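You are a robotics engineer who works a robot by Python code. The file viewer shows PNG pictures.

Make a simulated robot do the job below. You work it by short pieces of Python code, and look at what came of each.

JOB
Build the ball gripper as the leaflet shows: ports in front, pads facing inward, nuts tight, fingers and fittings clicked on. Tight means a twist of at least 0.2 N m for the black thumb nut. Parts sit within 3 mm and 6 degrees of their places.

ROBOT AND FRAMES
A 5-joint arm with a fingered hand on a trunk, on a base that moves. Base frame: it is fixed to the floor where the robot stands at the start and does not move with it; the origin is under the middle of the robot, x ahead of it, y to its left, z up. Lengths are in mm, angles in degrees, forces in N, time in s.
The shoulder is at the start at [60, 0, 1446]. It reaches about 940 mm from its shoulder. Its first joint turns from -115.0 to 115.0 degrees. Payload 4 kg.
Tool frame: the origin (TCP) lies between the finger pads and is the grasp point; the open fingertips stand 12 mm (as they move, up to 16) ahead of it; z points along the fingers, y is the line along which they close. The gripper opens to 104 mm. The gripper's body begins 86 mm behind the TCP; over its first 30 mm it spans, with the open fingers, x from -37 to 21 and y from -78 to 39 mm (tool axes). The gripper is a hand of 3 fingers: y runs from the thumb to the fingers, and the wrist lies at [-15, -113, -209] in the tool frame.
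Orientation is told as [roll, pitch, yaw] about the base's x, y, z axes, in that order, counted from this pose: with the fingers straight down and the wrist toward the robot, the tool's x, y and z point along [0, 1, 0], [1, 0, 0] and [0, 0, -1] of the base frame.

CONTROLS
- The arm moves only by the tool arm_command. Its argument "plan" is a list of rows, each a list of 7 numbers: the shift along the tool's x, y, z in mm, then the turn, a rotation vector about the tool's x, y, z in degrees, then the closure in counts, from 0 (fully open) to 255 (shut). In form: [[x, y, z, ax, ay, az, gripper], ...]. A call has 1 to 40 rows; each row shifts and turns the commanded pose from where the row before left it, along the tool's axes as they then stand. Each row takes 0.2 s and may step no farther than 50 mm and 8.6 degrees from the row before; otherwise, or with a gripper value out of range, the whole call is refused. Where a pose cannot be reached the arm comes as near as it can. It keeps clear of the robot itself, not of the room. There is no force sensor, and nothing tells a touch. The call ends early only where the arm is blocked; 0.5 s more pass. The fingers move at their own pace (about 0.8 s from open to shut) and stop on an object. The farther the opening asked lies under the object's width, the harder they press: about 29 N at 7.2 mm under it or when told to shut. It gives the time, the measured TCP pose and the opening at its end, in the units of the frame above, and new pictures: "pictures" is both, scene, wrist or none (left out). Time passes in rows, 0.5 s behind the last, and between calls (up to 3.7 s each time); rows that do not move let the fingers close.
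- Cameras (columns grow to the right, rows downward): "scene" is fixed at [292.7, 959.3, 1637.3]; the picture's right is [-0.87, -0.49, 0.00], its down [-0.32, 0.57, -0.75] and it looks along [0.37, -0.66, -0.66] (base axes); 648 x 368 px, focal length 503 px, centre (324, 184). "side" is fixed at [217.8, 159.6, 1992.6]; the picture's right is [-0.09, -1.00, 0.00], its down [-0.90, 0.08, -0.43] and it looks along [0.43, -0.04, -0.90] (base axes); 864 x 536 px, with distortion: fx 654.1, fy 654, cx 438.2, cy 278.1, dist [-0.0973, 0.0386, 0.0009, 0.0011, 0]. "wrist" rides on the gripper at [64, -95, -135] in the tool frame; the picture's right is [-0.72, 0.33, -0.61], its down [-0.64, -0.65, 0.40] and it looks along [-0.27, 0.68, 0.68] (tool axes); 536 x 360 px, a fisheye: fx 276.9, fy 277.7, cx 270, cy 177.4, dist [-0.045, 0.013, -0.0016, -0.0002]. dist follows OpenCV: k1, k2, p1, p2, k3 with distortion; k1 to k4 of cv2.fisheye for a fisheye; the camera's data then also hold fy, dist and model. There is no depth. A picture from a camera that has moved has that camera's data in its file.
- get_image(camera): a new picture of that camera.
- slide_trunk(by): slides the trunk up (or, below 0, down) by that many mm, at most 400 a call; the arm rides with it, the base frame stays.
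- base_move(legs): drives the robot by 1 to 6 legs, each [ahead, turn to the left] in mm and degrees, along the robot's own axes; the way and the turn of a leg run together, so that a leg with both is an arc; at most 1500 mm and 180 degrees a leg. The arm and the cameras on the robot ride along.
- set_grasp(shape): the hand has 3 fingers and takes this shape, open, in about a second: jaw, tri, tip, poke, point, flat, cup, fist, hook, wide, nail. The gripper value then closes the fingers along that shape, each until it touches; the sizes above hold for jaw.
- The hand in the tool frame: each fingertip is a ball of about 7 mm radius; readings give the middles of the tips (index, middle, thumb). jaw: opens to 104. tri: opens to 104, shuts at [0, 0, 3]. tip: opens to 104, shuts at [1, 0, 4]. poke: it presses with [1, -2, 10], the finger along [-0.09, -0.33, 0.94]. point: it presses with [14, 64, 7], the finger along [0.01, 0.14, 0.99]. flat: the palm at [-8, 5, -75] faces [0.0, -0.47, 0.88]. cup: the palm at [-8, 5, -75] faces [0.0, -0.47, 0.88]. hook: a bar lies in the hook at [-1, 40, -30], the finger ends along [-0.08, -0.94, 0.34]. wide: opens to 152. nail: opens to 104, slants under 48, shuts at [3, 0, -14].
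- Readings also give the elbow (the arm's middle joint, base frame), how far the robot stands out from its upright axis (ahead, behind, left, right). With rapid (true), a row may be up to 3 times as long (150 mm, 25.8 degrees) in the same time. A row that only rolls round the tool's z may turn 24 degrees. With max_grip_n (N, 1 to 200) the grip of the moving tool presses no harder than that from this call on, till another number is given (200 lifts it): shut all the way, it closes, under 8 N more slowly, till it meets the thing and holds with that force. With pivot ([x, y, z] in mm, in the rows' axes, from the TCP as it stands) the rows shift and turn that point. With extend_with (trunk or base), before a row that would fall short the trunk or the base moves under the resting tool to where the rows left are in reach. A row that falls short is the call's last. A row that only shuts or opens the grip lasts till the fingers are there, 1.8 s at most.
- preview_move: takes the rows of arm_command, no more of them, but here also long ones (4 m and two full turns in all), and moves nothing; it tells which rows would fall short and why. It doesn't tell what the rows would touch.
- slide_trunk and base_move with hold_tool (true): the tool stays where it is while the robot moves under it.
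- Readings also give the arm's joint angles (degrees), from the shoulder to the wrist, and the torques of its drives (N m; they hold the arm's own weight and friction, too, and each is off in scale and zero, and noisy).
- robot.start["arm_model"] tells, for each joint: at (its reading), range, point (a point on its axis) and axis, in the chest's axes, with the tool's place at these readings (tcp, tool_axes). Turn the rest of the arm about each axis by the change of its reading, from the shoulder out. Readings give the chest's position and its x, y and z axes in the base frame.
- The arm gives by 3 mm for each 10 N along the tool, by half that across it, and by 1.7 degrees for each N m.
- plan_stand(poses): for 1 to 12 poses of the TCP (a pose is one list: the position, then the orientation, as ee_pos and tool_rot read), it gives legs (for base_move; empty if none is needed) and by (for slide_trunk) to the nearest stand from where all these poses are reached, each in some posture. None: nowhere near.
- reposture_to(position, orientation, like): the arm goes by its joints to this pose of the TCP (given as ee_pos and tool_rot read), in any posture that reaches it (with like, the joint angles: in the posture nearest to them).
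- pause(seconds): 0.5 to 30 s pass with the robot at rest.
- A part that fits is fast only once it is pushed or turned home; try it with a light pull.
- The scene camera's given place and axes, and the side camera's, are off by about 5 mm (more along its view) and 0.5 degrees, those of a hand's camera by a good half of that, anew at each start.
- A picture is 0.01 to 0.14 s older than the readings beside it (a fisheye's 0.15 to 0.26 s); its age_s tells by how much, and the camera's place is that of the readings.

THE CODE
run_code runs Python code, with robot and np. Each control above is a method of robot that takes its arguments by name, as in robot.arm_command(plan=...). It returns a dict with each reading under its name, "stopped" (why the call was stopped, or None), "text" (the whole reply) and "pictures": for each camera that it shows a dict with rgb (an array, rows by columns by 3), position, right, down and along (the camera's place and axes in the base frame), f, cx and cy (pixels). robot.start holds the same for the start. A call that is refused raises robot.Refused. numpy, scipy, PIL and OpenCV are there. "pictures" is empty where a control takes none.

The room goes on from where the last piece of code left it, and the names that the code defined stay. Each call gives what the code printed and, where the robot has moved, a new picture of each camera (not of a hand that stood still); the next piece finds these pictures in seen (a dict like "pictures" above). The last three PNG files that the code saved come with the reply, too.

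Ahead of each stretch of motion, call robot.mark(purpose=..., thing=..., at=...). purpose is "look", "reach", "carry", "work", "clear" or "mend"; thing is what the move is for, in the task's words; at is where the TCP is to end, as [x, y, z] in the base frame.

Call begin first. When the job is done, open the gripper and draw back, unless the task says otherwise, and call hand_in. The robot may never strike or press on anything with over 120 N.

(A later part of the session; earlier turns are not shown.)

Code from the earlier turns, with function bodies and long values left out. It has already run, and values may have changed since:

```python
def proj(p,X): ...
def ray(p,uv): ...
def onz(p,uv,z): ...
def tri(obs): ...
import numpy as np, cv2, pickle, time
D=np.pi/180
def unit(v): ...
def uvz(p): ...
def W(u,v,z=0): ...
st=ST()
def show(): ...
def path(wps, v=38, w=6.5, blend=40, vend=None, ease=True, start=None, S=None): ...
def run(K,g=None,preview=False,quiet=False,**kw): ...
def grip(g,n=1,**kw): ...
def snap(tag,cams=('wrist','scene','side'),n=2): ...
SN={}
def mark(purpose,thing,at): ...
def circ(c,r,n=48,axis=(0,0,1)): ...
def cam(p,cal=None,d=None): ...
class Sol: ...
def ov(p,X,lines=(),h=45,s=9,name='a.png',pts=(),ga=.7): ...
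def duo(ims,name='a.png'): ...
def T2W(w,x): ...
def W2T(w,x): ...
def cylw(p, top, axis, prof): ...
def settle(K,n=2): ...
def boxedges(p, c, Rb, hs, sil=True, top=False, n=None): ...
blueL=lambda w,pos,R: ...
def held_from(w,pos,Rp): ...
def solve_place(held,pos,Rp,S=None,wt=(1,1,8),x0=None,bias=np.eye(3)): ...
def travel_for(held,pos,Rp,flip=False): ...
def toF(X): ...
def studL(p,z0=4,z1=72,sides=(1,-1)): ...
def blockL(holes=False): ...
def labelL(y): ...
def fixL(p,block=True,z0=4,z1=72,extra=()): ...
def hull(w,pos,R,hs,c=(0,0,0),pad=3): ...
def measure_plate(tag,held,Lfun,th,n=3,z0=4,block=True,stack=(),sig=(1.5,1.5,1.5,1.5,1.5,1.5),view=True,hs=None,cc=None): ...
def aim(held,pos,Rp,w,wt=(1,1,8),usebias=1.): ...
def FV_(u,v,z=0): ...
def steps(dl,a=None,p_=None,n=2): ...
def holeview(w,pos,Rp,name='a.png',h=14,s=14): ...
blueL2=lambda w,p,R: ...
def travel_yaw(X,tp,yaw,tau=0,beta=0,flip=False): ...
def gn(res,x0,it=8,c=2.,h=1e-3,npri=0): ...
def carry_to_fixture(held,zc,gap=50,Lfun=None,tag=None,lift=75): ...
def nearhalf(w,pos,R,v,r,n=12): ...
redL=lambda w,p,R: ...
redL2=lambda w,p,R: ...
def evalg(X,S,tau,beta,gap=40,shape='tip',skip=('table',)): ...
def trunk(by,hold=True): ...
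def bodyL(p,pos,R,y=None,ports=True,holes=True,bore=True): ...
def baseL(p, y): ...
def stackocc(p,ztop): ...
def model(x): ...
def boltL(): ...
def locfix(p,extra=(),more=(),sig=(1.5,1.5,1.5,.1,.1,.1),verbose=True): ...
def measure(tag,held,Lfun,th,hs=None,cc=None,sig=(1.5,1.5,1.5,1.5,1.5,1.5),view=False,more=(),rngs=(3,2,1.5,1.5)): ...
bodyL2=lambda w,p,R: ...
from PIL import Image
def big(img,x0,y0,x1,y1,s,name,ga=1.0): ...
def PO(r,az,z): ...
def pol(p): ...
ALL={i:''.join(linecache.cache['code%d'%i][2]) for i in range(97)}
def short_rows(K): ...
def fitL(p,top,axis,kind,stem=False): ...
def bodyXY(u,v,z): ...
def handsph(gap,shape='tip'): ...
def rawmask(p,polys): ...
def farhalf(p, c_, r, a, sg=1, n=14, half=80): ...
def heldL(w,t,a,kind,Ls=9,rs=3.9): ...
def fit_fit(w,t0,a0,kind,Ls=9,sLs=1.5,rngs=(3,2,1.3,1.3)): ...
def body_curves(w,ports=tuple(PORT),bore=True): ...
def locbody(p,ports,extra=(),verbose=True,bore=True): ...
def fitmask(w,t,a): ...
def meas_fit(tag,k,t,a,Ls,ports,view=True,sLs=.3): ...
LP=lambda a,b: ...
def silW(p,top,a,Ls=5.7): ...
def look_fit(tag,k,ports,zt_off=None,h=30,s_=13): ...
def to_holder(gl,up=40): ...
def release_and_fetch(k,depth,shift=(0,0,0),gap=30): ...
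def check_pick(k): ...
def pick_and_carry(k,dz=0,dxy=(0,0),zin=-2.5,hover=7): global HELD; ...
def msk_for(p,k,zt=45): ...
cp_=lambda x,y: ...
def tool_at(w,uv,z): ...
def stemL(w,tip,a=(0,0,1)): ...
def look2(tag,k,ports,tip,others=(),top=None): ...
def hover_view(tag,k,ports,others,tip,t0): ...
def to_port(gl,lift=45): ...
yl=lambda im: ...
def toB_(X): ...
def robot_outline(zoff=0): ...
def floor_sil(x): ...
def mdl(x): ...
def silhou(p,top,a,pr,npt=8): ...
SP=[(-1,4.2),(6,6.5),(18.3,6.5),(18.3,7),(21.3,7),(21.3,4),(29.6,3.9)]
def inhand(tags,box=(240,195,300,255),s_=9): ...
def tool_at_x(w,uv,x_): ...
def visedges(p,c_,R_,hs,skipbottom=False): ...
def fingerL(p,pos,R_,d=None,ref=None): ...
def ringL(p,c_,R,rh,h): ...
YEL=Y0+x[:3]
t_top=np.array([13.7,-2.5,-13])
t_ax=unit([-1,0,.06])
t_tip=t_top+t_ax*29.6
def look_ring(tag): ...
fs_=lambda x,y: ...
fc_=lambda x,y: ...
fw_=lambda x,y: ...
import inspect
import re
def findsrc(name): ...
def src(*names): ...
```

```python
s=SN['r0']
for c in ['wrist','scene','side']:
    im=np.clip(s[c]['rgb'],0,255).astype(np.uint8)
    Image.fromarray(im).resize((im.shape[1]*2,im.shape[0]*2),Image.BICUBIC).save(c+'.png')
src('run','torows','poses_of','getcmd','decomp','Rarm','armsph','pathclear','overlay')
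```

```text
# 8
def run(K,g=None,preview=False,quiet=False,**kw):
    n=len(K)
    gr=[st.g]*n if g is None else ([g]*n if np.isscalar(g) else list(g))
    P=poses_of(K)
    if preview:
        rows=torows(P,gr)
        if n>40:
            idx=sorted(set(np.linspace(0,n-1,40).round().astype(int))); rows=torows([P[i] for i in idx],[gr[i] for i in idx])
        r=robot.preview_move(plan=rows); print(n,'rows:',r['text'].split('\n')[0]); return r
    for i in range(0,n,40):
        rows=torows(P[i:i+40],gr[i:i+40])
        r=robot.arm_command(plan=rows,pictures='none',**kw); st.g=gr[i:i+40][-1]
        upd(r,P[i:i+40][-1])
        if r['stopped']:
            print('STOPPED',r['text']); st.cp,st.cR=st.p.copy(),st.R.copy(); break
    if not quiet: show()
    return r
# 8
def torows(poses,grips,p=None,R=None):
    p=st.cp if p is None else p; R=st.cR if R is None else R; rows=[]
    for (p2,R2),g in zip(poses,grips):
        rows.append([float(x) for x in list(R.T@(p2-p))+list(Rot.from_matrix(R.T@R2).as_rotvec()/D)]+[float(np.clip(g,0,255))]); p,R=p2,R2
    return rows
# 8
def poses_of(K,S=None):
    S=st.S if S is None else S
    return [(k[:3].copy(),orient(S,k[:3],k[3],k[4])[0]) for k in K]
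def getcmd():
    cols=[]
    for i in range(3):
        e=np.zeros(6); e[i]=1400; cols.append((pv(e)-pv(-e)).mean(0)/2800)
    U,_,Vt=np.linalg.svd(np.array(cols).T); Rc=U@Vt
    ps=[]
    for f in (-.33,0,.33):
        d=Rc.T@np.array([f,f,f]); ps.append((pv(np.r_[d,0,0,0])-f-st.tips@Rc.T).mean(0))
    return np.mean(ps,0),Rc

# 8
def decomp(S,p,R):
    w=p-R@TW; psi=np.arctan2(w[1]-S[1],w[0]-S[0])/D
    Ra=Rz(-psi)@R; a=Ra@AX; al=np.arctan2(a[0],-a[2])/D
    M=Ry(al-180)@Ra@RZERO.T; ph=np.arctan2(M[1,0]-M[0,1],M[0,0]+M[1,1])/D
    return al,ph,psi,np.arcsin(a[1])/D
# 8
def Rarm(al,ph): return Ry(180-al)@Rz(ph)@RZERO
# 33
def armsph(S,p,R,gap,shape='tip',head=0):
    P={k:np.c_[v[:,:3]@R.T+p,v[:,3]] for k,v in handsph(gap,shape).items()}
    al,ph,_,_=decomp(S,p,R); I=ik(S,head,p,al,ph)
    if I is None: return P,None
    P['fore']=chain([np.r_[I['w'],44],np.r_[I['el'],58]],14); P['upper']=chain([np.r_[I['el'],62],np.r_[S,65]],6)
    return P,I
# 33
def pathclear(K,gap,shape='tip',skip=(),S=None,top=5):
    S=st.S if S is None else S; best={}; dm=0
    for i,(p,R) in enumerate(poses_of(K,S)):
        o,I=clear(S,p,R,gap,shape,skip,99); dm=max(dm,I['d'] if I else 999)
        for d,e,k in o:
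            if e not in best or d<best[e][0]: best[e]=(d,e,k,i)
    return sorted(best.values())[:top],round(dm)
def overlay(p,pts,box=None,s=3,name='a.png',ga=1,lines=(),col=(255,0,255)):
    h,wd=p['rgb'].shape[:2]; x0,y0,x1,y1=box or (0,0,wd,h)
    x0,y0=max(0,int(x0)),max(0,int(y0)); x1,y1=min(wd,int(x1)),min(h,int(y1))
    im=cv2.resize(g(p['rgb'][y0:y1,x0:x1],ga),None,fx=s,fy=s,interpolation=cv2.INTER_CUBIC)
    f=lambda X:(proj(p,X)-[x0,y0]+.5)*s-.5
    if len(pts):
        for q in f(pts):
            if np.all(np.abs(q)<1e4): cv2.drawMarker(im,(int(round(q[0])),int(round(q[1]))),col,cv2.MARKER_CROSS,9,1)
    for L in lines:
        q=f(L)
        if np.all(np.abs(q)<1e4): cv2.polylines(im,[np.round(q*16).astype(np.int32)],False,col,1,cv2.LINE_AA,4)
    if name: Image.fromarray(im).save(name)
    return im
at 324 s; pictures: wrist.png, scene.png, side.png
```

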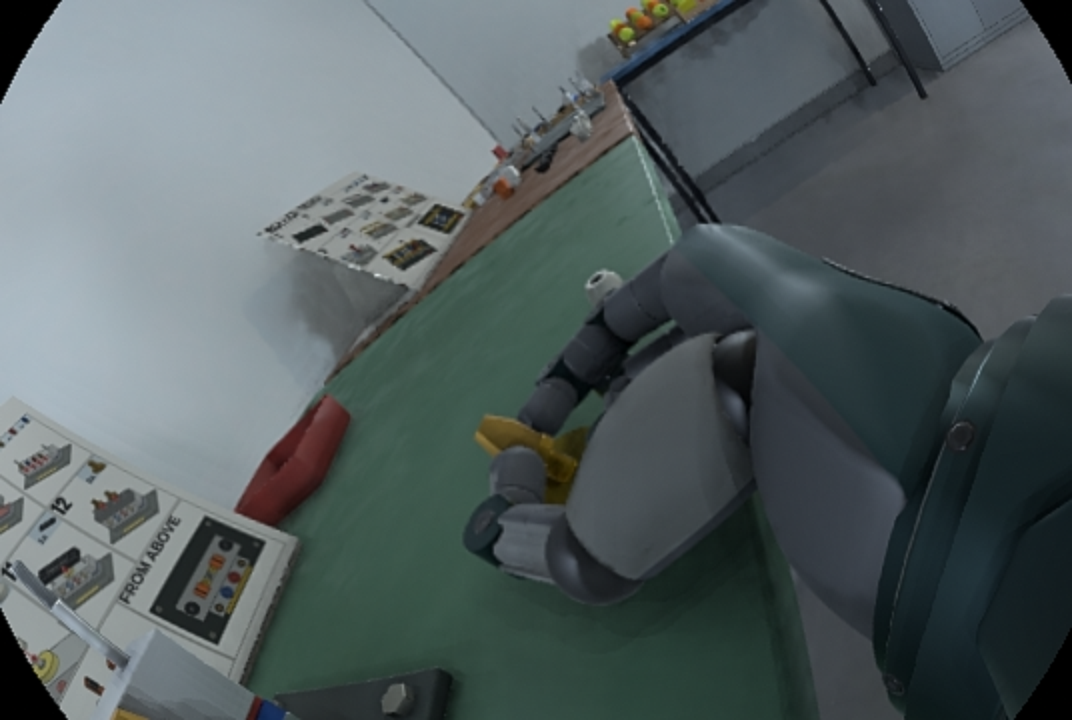

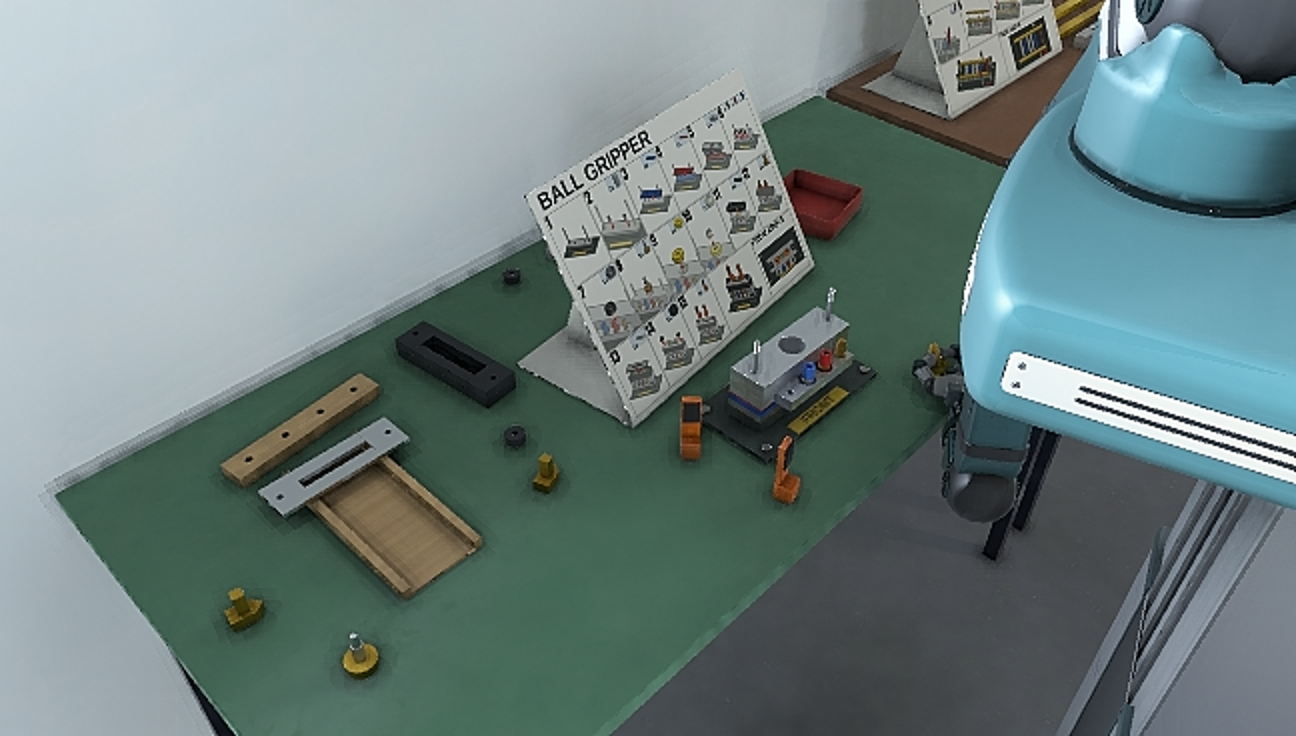

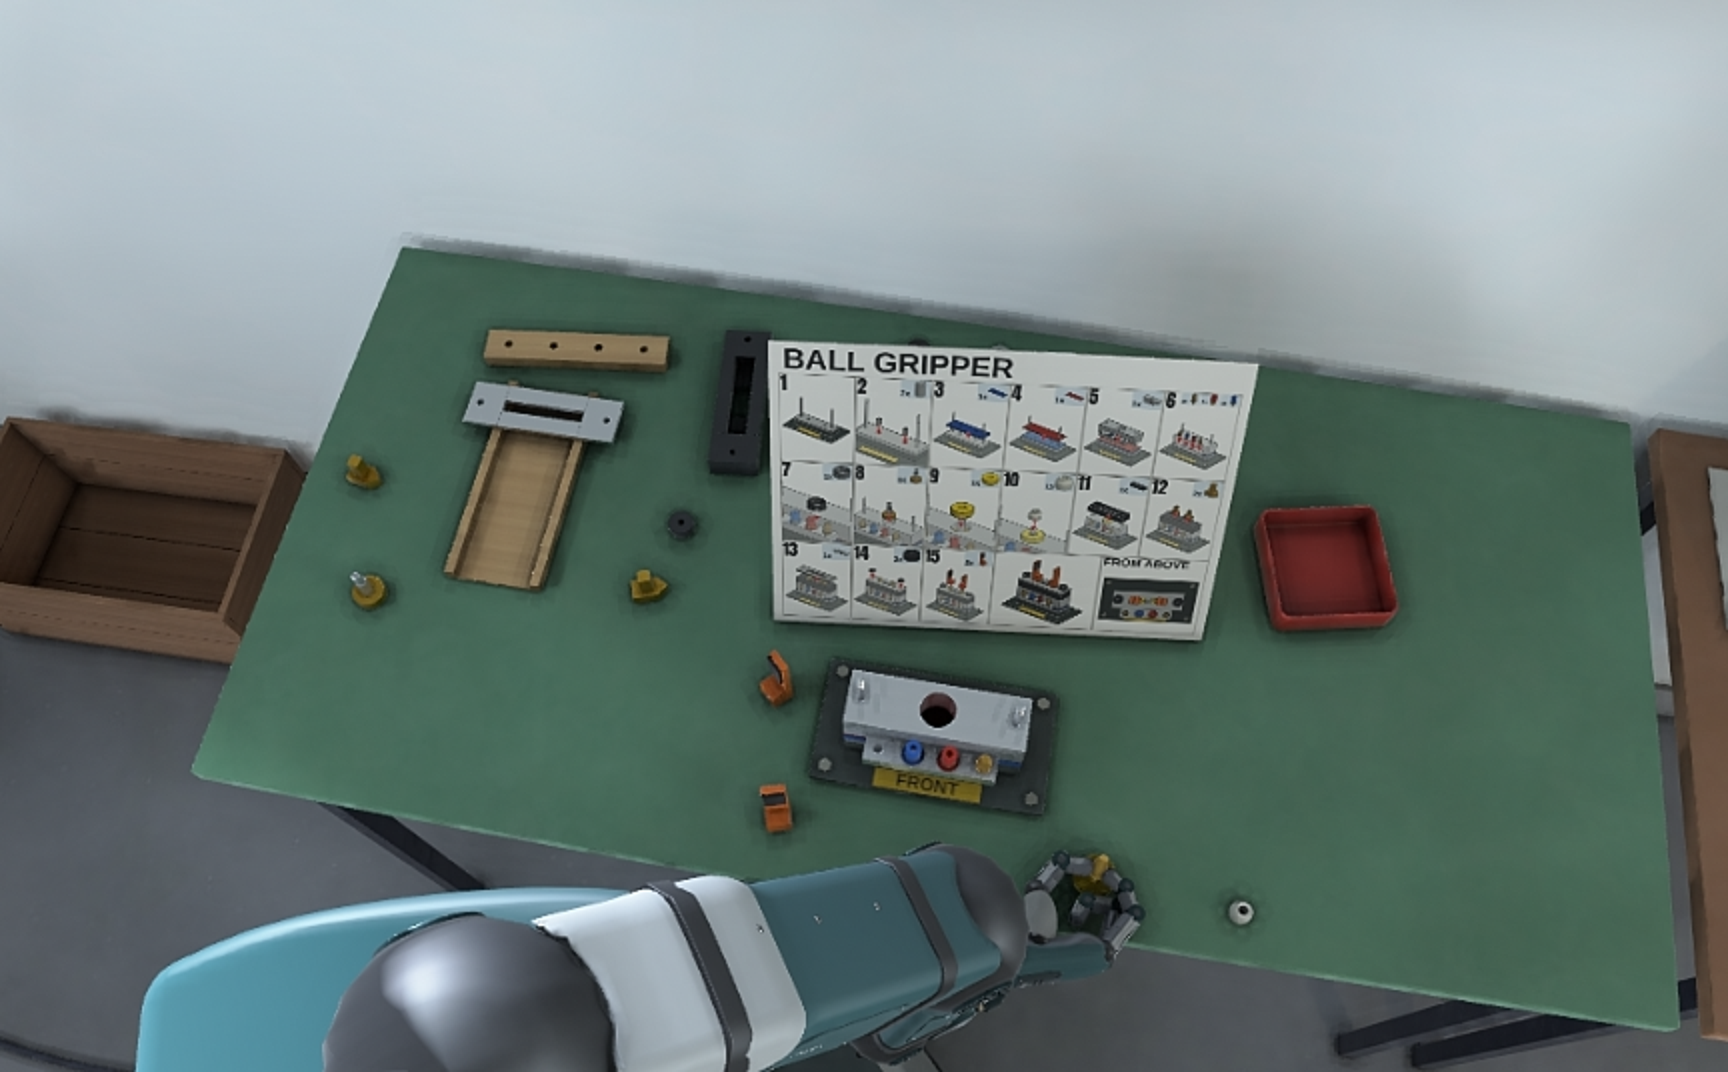

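```python
s=snap('r1',n=8); w=cam(s['wrist'])
im=w['rgb'][200:260,232:302].astype(float)
a=np.clip((im-20)/130,0,1)**0.8*255
a=cv2.resize(a.astype(np.uint8),None,fx=14,fy=14,interpolation=cv2.INTER_CUBIC)
Image.fromarray(a).save('a.png')
sd=cam(s['side']); q=proj(sd,YEL)[0].astype(int)
im=sd['rgb'][q[1]-22:q[1]+24,q[0]-28:q[0]+28].astype(float)
a=np.clip((im-10)/170,0,1)**0.7*255
Image.fromarray(cv2.resize(a.astype(np.uint8),None,fx=18,fy=18,interpolation=cv2.INTER_CUBIC)).save('b.png')
print(list(SN.keys())[-12:])
print(uvz(w['position']-YEL), uvz(st.R[:,0]),uvz(st.R[:,1]),uvz(st.R[:,2]))
print(t_top,t_ax,t_tip)
```

```text
['j3', 'j4', 'j5', 'j6', 'j7', 'j8', 'j9', 'k1', 'k2', 'k3', 'r0', 'r1']
[-85.2  123.08  86.27] [ 0.11 -0.04  0.99] [-0.3  -0.95 -0.  ] [ 0.95 -0.3  -0.11]
[ 13.7  -2.5 -13. ] [-1.    0.    0.06] [-15.85  -2.5  -11.23]
at 324 s; pictures: a.png, b.png
```

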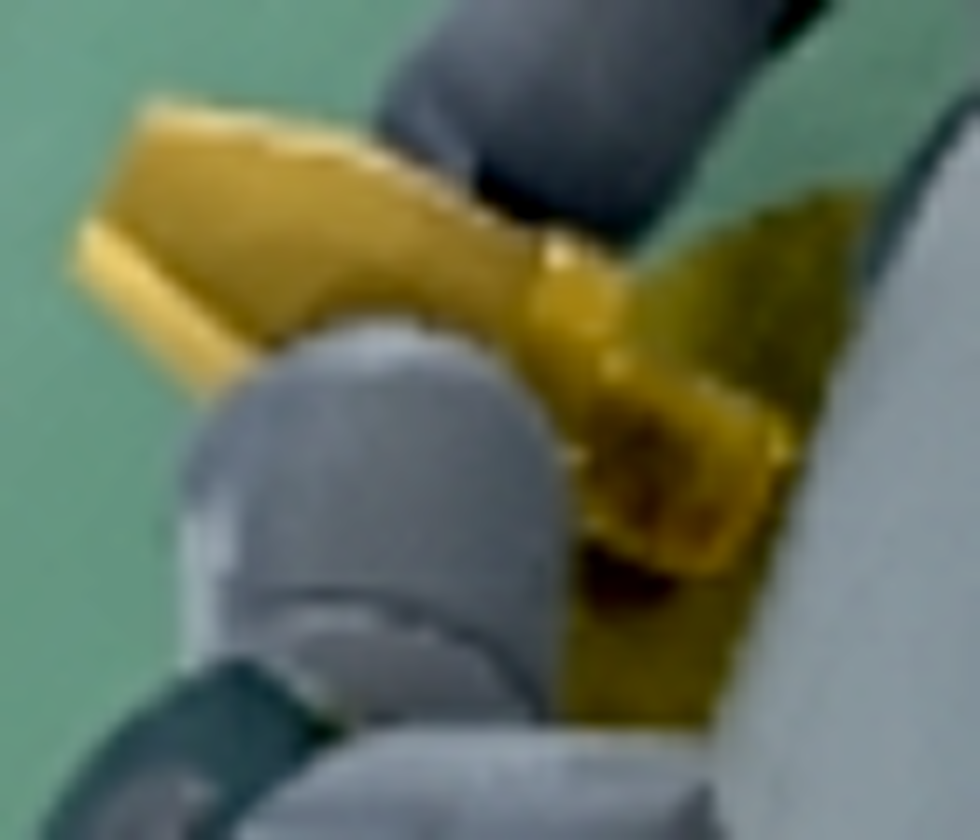

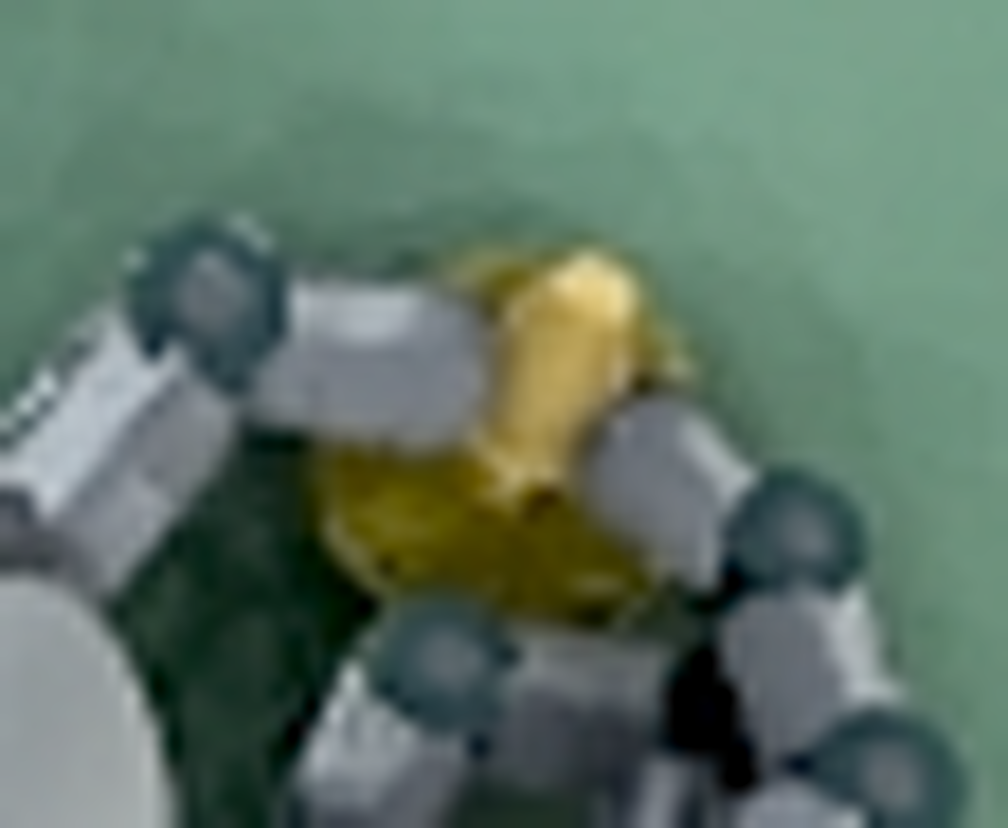

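```python
mark('mend','left silencer',st.cp+FV_(1,0,4))
r=run(steps([(0.5,0,2),(1,0,4)],n=3))
def zoomring(tag):
    s=snap(tag,n=6); w=cam(s['wrist']); sd=cam(s['side']); sc=cam(s['scene'])
    im=w['rgb'][200:265,232:305].astype(float); a=np.clip((im-20)/130,0,1)**0.8*255
    a=cv2.resize(a.astype(np.uint8),None,fx=10,fy=10,interpolation=cv2.INTER_CUBIC)
    q=proj(sd,YEL)[0].astype(int); im=sd['rgb'][q[1]-22:q[1]+24,q[0]-26:q[0]+26].astype(float); b=np.clip((im-10)/170,0,1)**0.7*255
    b=cv2.resize(b.astype(np.uint8),None,fx=14,fy=14,interpolation=cv2.INTER_CUBIC)
    duo([a,b],'b.png'); return w,sd,sc
w=look_ring('r2'); w,sd,sc=zoomring('r2')
```

```text
t 324.9 stop=None p [453.2 -67.6 826.5] uvz [455.34  51.21 826.5 ] err(uvz) [-1.83 -0.24 -1.14] erot [0.14 0.13 0.04] gap 8.2
   al,ph,psi,off [ 84.67  86.04 -69.97   0.59] S [ 180.27  377.57 1441.6 ] head 1.3 q [ 70.6 131.4  61.1 -97.2  86.2] tq [ -0.5  -10.97  -0.76  -1.    -0.03] tips [[4.3, 6.2, -14.1], [-8.3, -3.3, -54.1], [2.3, -17.0, -15.6]]
at 325 s; pictures: scene, wrist, side, a.png, b.png
```

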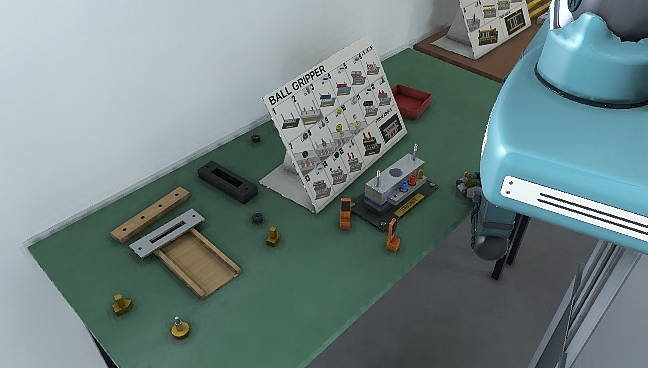

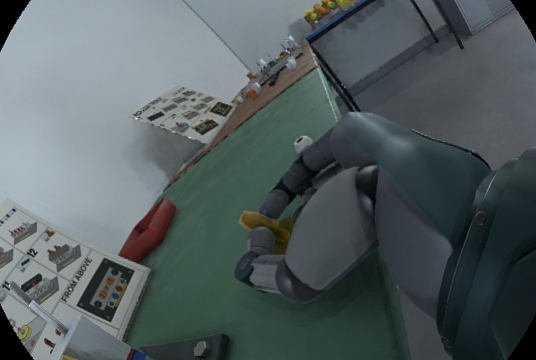

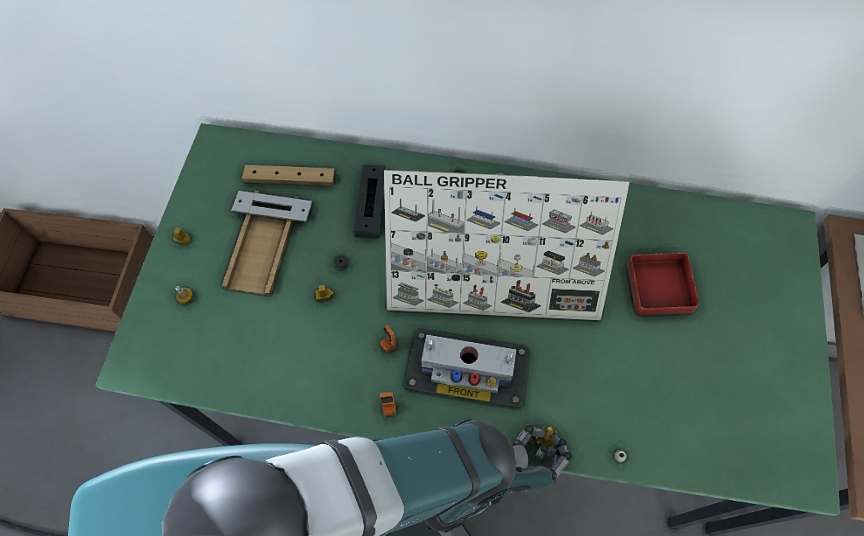

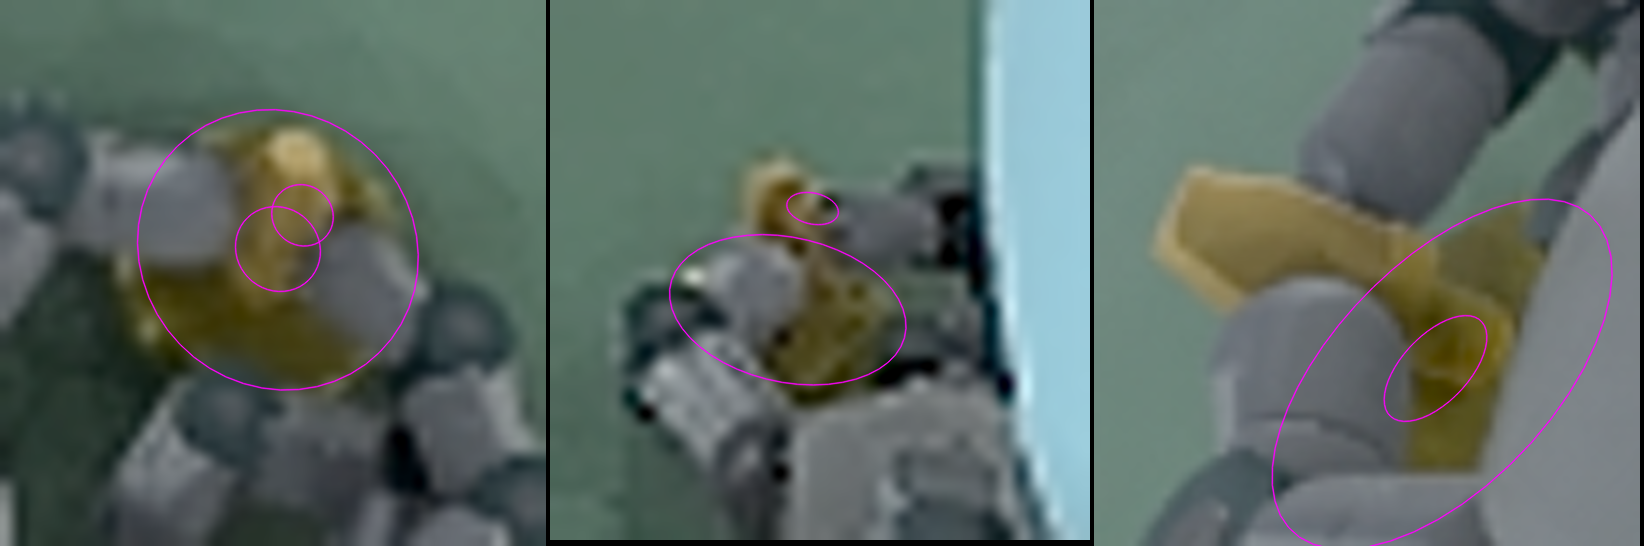

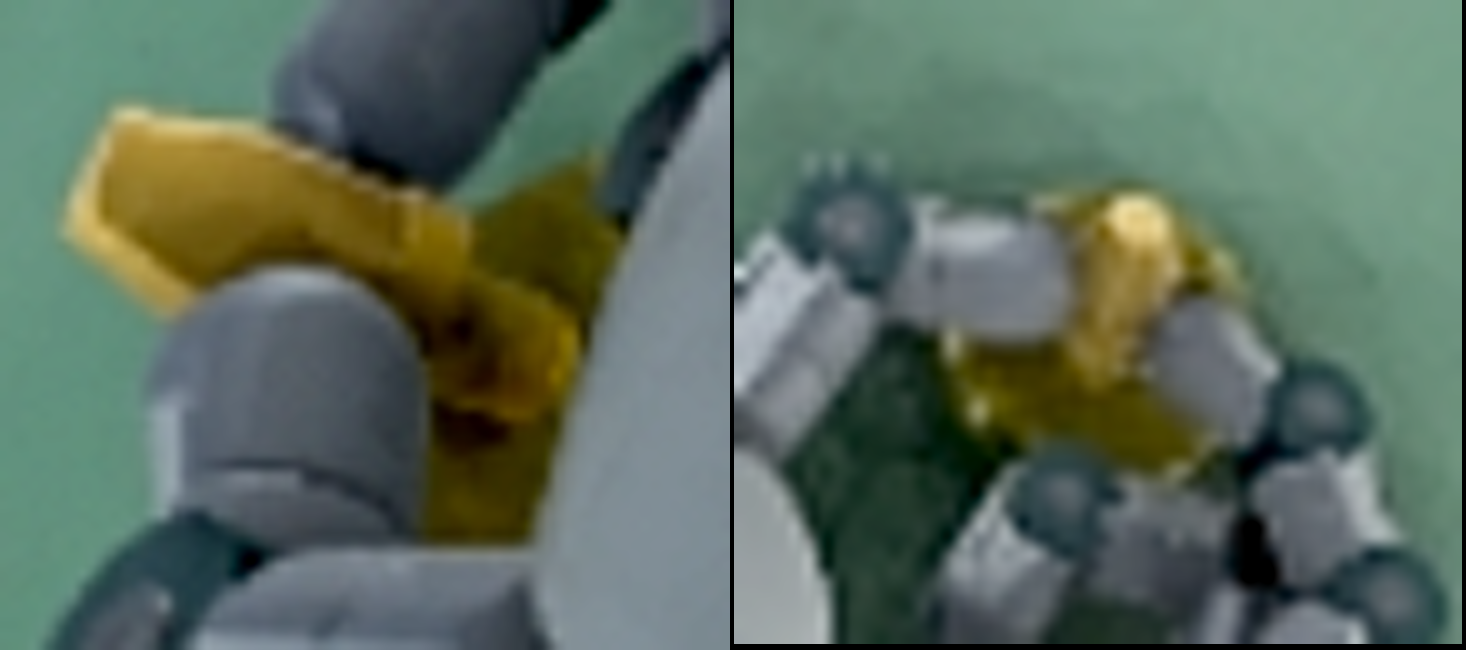

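```python
src('silhou','cylw','circ','efit','eshow','hull')
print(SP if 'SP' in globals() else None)
q=proj(sd,YEL)[0]; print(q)
```

```text
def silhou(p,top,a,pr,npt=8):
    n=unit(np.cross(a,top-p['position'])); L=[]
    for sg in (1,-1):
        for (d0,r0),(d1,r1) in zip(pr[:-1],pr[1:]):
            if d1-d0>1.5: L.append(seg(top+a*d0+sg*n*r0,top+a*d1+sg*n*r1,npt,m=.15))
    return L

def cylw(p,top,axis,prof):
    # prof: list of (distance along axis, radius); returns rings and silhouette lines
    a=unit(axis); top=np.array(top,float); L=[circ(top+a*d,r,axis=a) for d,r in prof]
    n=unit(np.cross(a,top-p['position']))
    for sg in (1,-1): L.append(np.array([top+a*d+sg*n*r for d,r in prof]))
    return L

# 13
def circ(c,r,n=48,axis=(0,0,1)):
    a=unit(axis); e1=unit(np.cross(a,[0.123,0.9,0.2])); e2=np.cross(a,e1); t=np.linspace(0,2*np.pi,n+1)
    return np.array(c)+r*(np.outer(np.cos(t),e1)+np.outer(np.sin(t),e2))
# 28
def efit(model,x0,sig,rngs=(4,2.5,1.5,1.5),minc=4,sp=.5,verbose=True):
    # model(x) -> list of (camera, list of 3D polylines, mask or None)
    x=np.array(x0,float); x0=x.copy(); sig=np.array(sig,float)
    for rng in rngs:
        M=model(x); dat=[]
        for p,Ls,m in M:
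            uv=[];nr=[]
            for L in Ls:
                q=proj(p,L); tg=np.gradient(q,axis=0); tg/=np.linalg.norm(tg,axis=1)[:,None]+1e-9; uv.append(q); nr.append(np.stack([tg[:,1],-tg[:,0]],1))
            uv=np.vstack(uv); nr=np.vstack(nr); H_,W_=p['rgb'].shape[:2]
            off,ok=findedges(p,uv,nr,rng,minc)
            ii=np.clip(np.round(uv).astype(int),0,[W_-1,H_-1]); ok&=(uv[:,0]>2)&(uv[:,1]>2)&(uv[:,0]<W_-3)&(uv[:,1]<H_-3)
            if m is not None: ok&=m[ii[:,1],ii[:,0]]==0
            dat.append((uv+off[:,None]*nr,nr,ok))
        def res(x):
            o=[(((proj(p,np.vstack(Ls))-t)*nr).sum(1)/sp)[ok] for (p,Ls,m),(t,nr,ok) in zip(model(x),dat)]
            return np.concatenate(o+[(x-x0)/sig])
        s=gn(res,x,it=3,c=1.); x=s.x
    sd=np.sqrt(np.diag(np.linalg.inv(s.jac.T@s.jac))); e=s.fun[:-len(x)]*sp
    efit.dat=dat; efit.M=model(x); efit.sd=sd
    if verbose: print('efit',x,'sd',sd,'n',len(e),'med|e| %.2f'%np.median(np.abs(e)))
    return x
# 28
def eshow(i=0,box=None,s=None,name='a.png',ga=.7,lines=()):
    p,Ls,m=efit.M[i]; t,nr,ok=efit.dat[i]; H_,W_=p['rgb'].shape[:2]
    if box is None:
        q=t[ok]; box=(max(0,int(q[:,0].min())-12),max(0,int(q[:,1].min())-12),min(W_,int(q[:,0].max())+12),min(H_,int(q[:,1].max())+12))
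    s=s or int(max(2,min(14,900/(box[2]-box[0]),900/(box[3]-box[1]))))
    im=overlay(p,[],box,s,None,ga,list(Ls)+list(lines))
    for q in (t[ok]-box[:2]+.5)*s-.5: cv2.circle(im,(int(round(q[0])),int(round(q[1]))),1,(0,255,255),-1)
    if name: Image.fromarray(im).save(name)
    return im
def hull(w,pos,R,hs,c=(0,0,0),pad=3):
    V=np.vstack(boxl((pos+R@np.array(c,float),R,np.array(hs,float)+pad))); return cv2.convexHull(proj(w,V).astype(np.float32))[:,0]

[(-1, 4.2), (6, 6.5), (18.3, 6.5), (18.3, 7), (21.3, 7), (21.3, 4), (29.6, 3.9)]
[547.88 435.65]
at 325 s; pictures: none, as the robot has not moved
```

```python
q=proj(sd,YEL)[0].astype(int)
S_=lambda x,y:np.array([q[0]-26+((x-734)+.5)/14-.5,q[1]-22+(y+.5)/14-.5])
W_=lambda x,y:np.array([232+(x+.5)/10-.5,200+(y+.5)/10-.5])
# ring outline points in side view
rp=[S_(945,345),S_(975,408),S_(1170,473),S_(1238,285),S_(1205,235),S_(1085,190),S_(1040,207)]
from scipy.optimize import least_squares
P_=np.array([uvz(onz(sd,x,815.7)) for x in rp])
f=least_squares(lambda x:np.linalg.norm(P_[:,:2]-x[:2],axis=1)-x[2],[446,58,19.5]); print('ring',f.x,f.fun.round(1),uvz(YEL))
Y2=W(f.x[0],f.x[1],815.7)
top,e=tri([(sd,S_(1138,218)),(w,W_(95,168))]); print('top',uvz(top-Y2),e)
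tip,e=tri([(sd,S_(1097,368)),(w,W_(540,368))]); print('tip',uvz(tip-Y2),e, np.linalg.norm(tip-top))
a_=unit(tip-top); print('axis',uvz(a_),np.arccos(-a_[2])/D)
PRS=[(0,4.2),(7.3,6.5),(19,6.5),(19,7),(22,7),(22,4),(30.5,4)]
def showfit(top,a_,Yc,w,sd,sc):
    Lr=[circ(Yc,19.5),circ(Yc,5.9)]
    duo([ov(sd,YEL+W(0,0,8),Lr+cylw(sd,top,a_,PRS),h=17,s=16,name=None,ga=.6),ov(sc,YEL+W(0,0,8),Lr+cylw(sc,top,a_,PRS),h=15,s=18,name=None,ga=.6),ov(w,top+a_*18,Lr+cylw(w,top,a_,PRS),h=34,s=8,name=None,ga=.6)])
showfit(top,a_,Y2,w,sd,sc)
print(W2T(w,top),W2T(w,tip))
```

```text
ring [444.57  59.2   19.26] [ 0.9 -0.3 -0.3  0.2  0.4  0.1 -0.8] [446.86  57.36 815.66]
top [ 8.67  0.   27.94] [ 0.25  0.52 -1.3   1.05]
tip [-4.07  0.1   0.57] [ 0.02  0.07 -0.16  0.12] 30.19114946496656
axis [-0.42  0.   -0.91] 24.958592852616395
[16.51 -7.04 -6.33] [-12.08  -3.29 -15.3 ]
at 325 s; pictures: a.png
```

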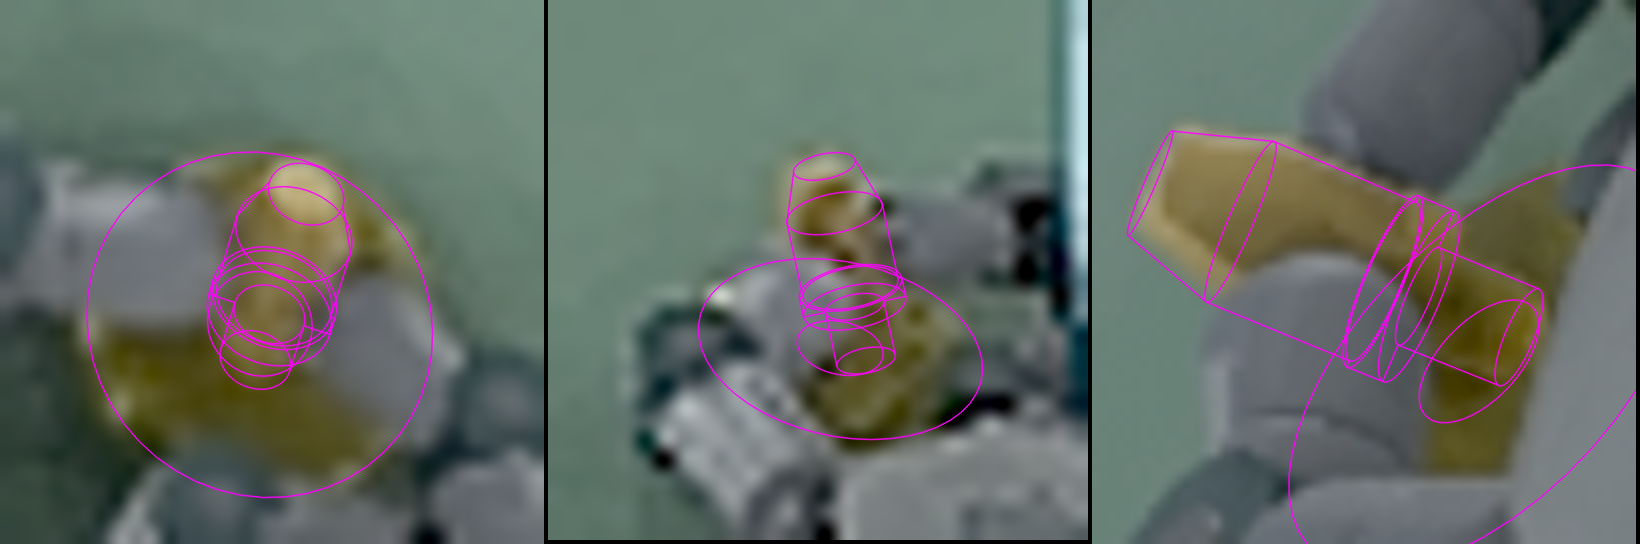

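```python
def onplane(p,uv,P0_,n):
    d=ray(p,uv); o=np.array(p['position'],float); return o+d*((P0_-o)@n)/(d@n)
for xt in (-7,-9,-11):
    k=onplane(sd,S_(1066,492),T2W(w,[xt,0,0]),w['tR'][:,0]); k2=onplane(sd,S_(1190,535),T2W(w,[xt,0,0]),w['tR'][:,0])
    print(xt,'knuckle',uvz(k-Y2),W2T(w,k),'phal',uvz(k2-Y2),W2T(w,k2))
for nm,xy,xt in (('thumbtip',(1020,290),2.3),('idxtip',(1205,355),4.3)):
    k=onplane(sd,S_(*xy),T2W(w,[xt,0,0]),w['tR'][:,0]); print(nm,uvz(k-Y2),W2T(w,k))
print([uvz(T2W(w,t)-Y2) for t in st.tips]); print(uvz(w['tp']),uvz(st.p),uvz(st.cp))
for tag in ['k1','k2','k3']:
    p=SN[tag]['wrist']; print(tag,uvz(p['tp']),uvz(p['cp']),p['tips'].tolist())
ims=[]
for tag in ['k1','k2','k3','r2']:
    s=SN[tag]; im=s['side']['rgb'][q[1]-22:q[1]+24,q[0]-26:q[0]+26].astype(float); b=np.clip((im-10)/170,0,1)**0.7*255
    ims.append(cv2.resize(b.astype(np.uint8),None,fx=8,fy=8,interpolation=cv2.INTER_CUBIC))
duo(ims,'a.png')
ims=[]
for tag in ['k1','k2','k3','r2']:
    s=SN[tag]; im=s['wrist']['rgb'][195:270,232:305].astype(float); b=np.clip((im-20)/130,0,1)**0.8*255
    ims.append(cv2.resize(b.astype(np.uint8),None,fx=6,fy=6,interpolation=cv2.INTER_CUBIC))
duo(ims,'b.png')
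```

```text
-7 knuckle [-21.95   3.27   7.76] [ -7.    -1.01 -34.02] phal [-24.72 -12.92   7.48] [ -7.    15.27 -31.83]
-9 knuckle [-21.51   3.01   5.69] [ -9.    -0.89 -33.28] phal [-24.28 -13.21   5.41] [ -9.    15.42 -31.09]
-11 knuckle [-21.06   2.75   3.61] [-11.    -0.78 -32.54] phal [-23.84 -13.5    3.33] [-11.    15.56 -30.35]
thumbtip [ 1.04 12.74 14.93] [  2.3  -16.9  -15.83]
idxtip [ -3.73 -11.19  16.61] [  4.3    7.35 -13.48]
[array([-3.97, -9.9 , 16.68]), array([-40.46,  11.43,   8.78]), array([ 1.29, 12.76, 14.91])]
[455.34  51.21 826.5 ] [455.34  51.21 826.5 ] [457.17  51.44 827.64]
k1 [457.55  51.07 843.7 ] [458.47  51.14 844.14] [[3.6, 7.1, -13.8], [-8.1, -3.2, -56.4], [2.4, -15.8, -15.0]]
k2 [457.24  50.68 829.9 ] [456.17  51.44 831.14] [[3.6, 7.1, -13.8], [-8.1, -3.2, -56.4], [2.4, -15.8, -15.0]]
k3 [455.21  50.55 824.  ] [456.17  51.44 823.64] [[4.6, 7.2, -13.6], [-8.1, -3.2, -56.4], [3.9, -16.0, -15.5]]
at 325 s; pictures: a.png, b.png
```

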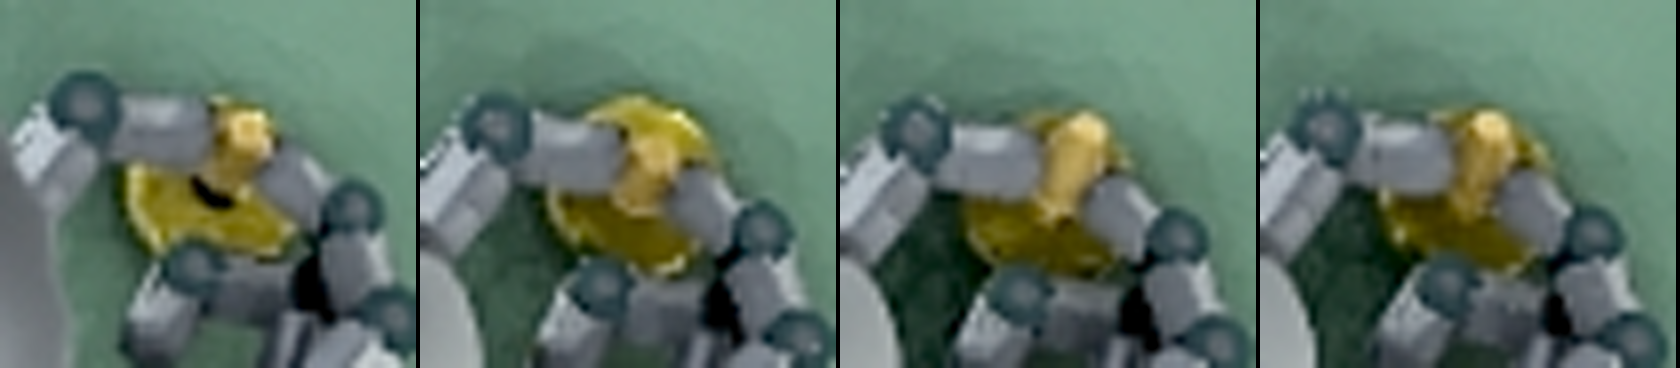

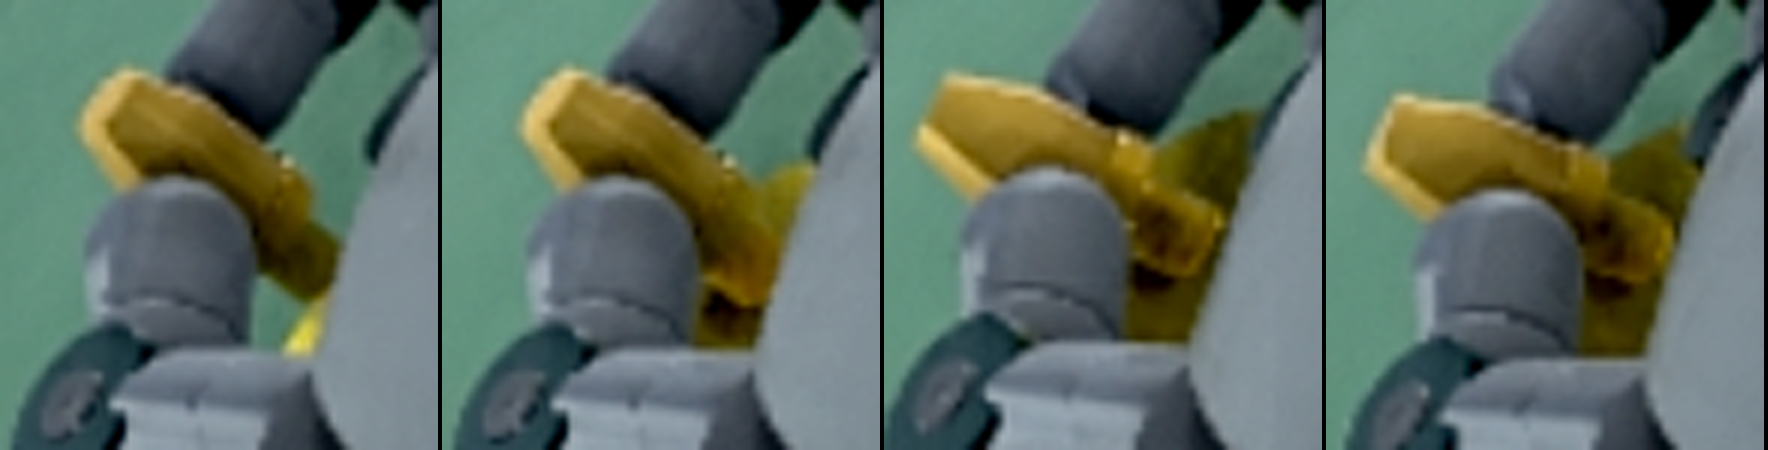

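```python
mark('mend','left silencer',st.cp+FV_(3.5,0,0))
r=run(steps([(1.8,0,0),(3.5,0,0)],n=3))
w,sd,sc=zoomring('r3')
showfit(top+FV_(3.5,0,0),a_,Y2,w,sd,sc)
```

```text
t 326.1 stop=None p [456.9 -68.3 826.4] uvz [459.1   51.48 826.4 ] err(uvz) [-1.58  0.03 -1.24] erot [0.11 0.03 0.06] gap 8.4
   al,ph,psi,off [ 84.75  86.11 -69.49   0.52] S [ 180.27  377.57 1441.6 ] head 1.3 q [ 70.2 131.3  60.8 -96.8  86.2] tq [ -0.5  -10.47  -0.5   -0.92  -0.06] tips [[4.3, 6.2, -14.1], [-8.3, -3.3, -54.1], [2.3, -17.0, -15.6]]
at 326 s; pictures: scene, wrist, side, b.png, a.png
```

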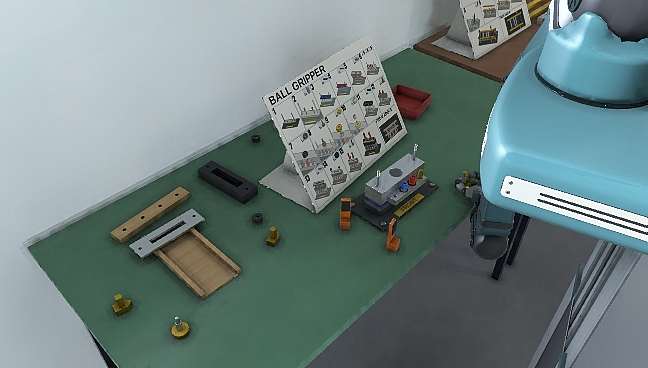

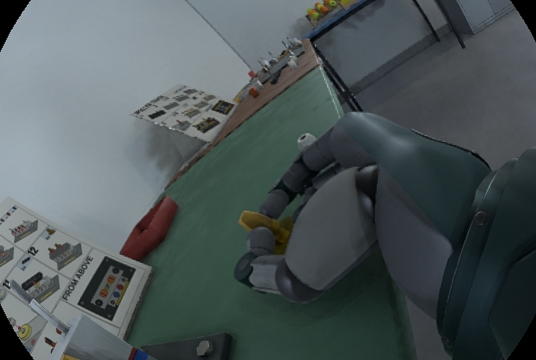

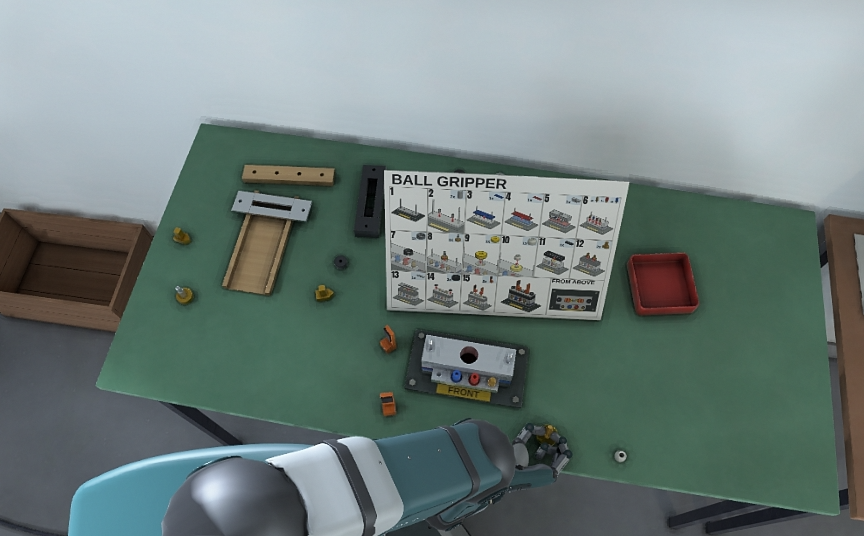

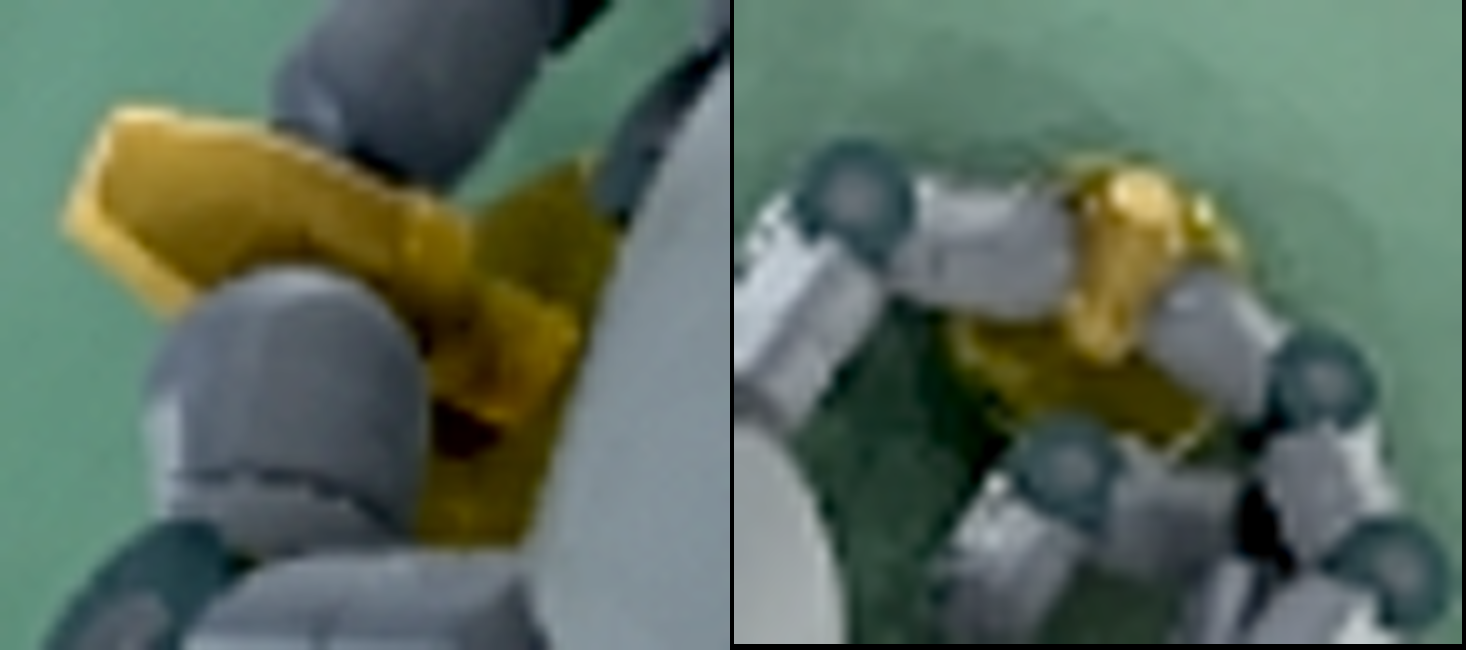

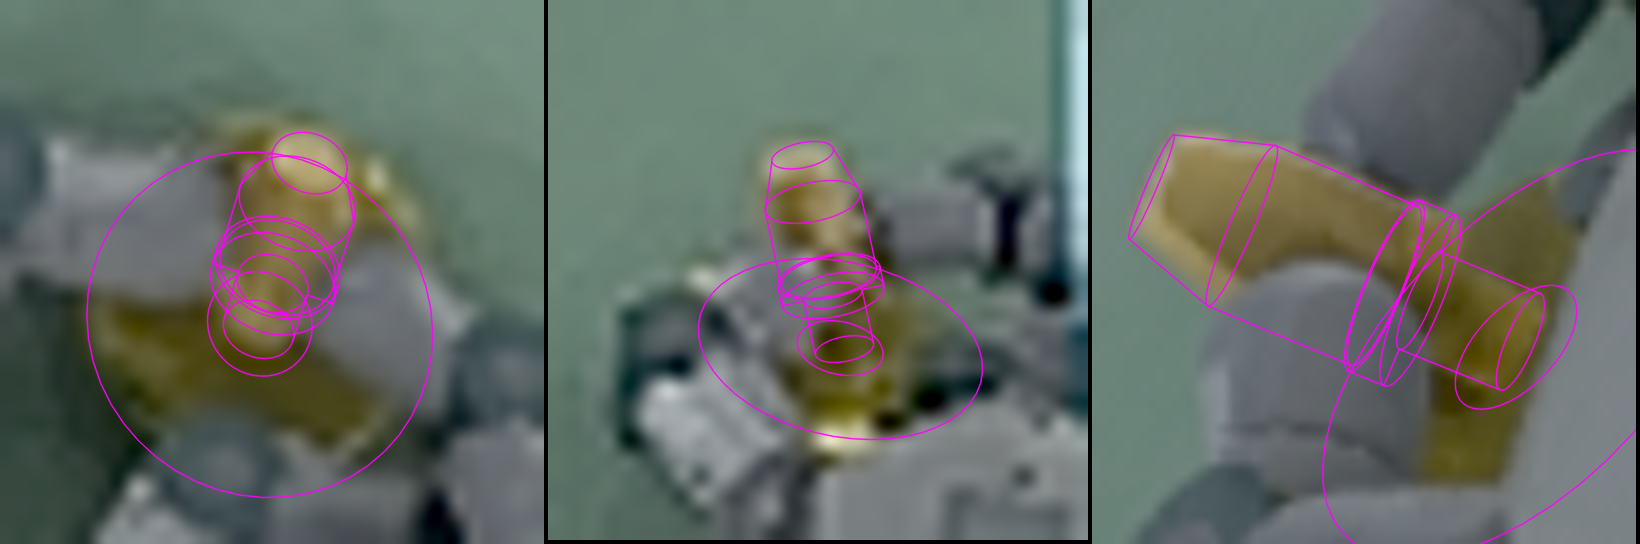

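```python
Y3=Y2+FV_(4,-1,0)
rows=[]
for tag,Yc in [('k1',YEL),('k2',YEL),('k3',Y2),('r2',Y2),('r3',Y3)]:
    s=SN[tag]; w_=cam(s['wrist']); sc_=cam(s['scene']); sd_=cam(s['side'])
    Lr=[circ(Yc,19.5),circ(Yc,5.9)]
    a=ov(w_,Yc,Lr,h=33,s=5,name=None,ga=.55); b=ov(sc_,YEL,Lr+[circ(Yc-[0,0,16],15.5)],h=16.5,s=10,name=None,ga=.55); c=ov(sd_,YEL,Lr,h=16.5,s=10,name=None,ga=.55)
    rows.append(np.vstack([cv2.resize(x,(330,330)) for x in (a,b,c)]))
duo(rows,'a.png')
```

```text
at 326 s; pictures: a.png
```

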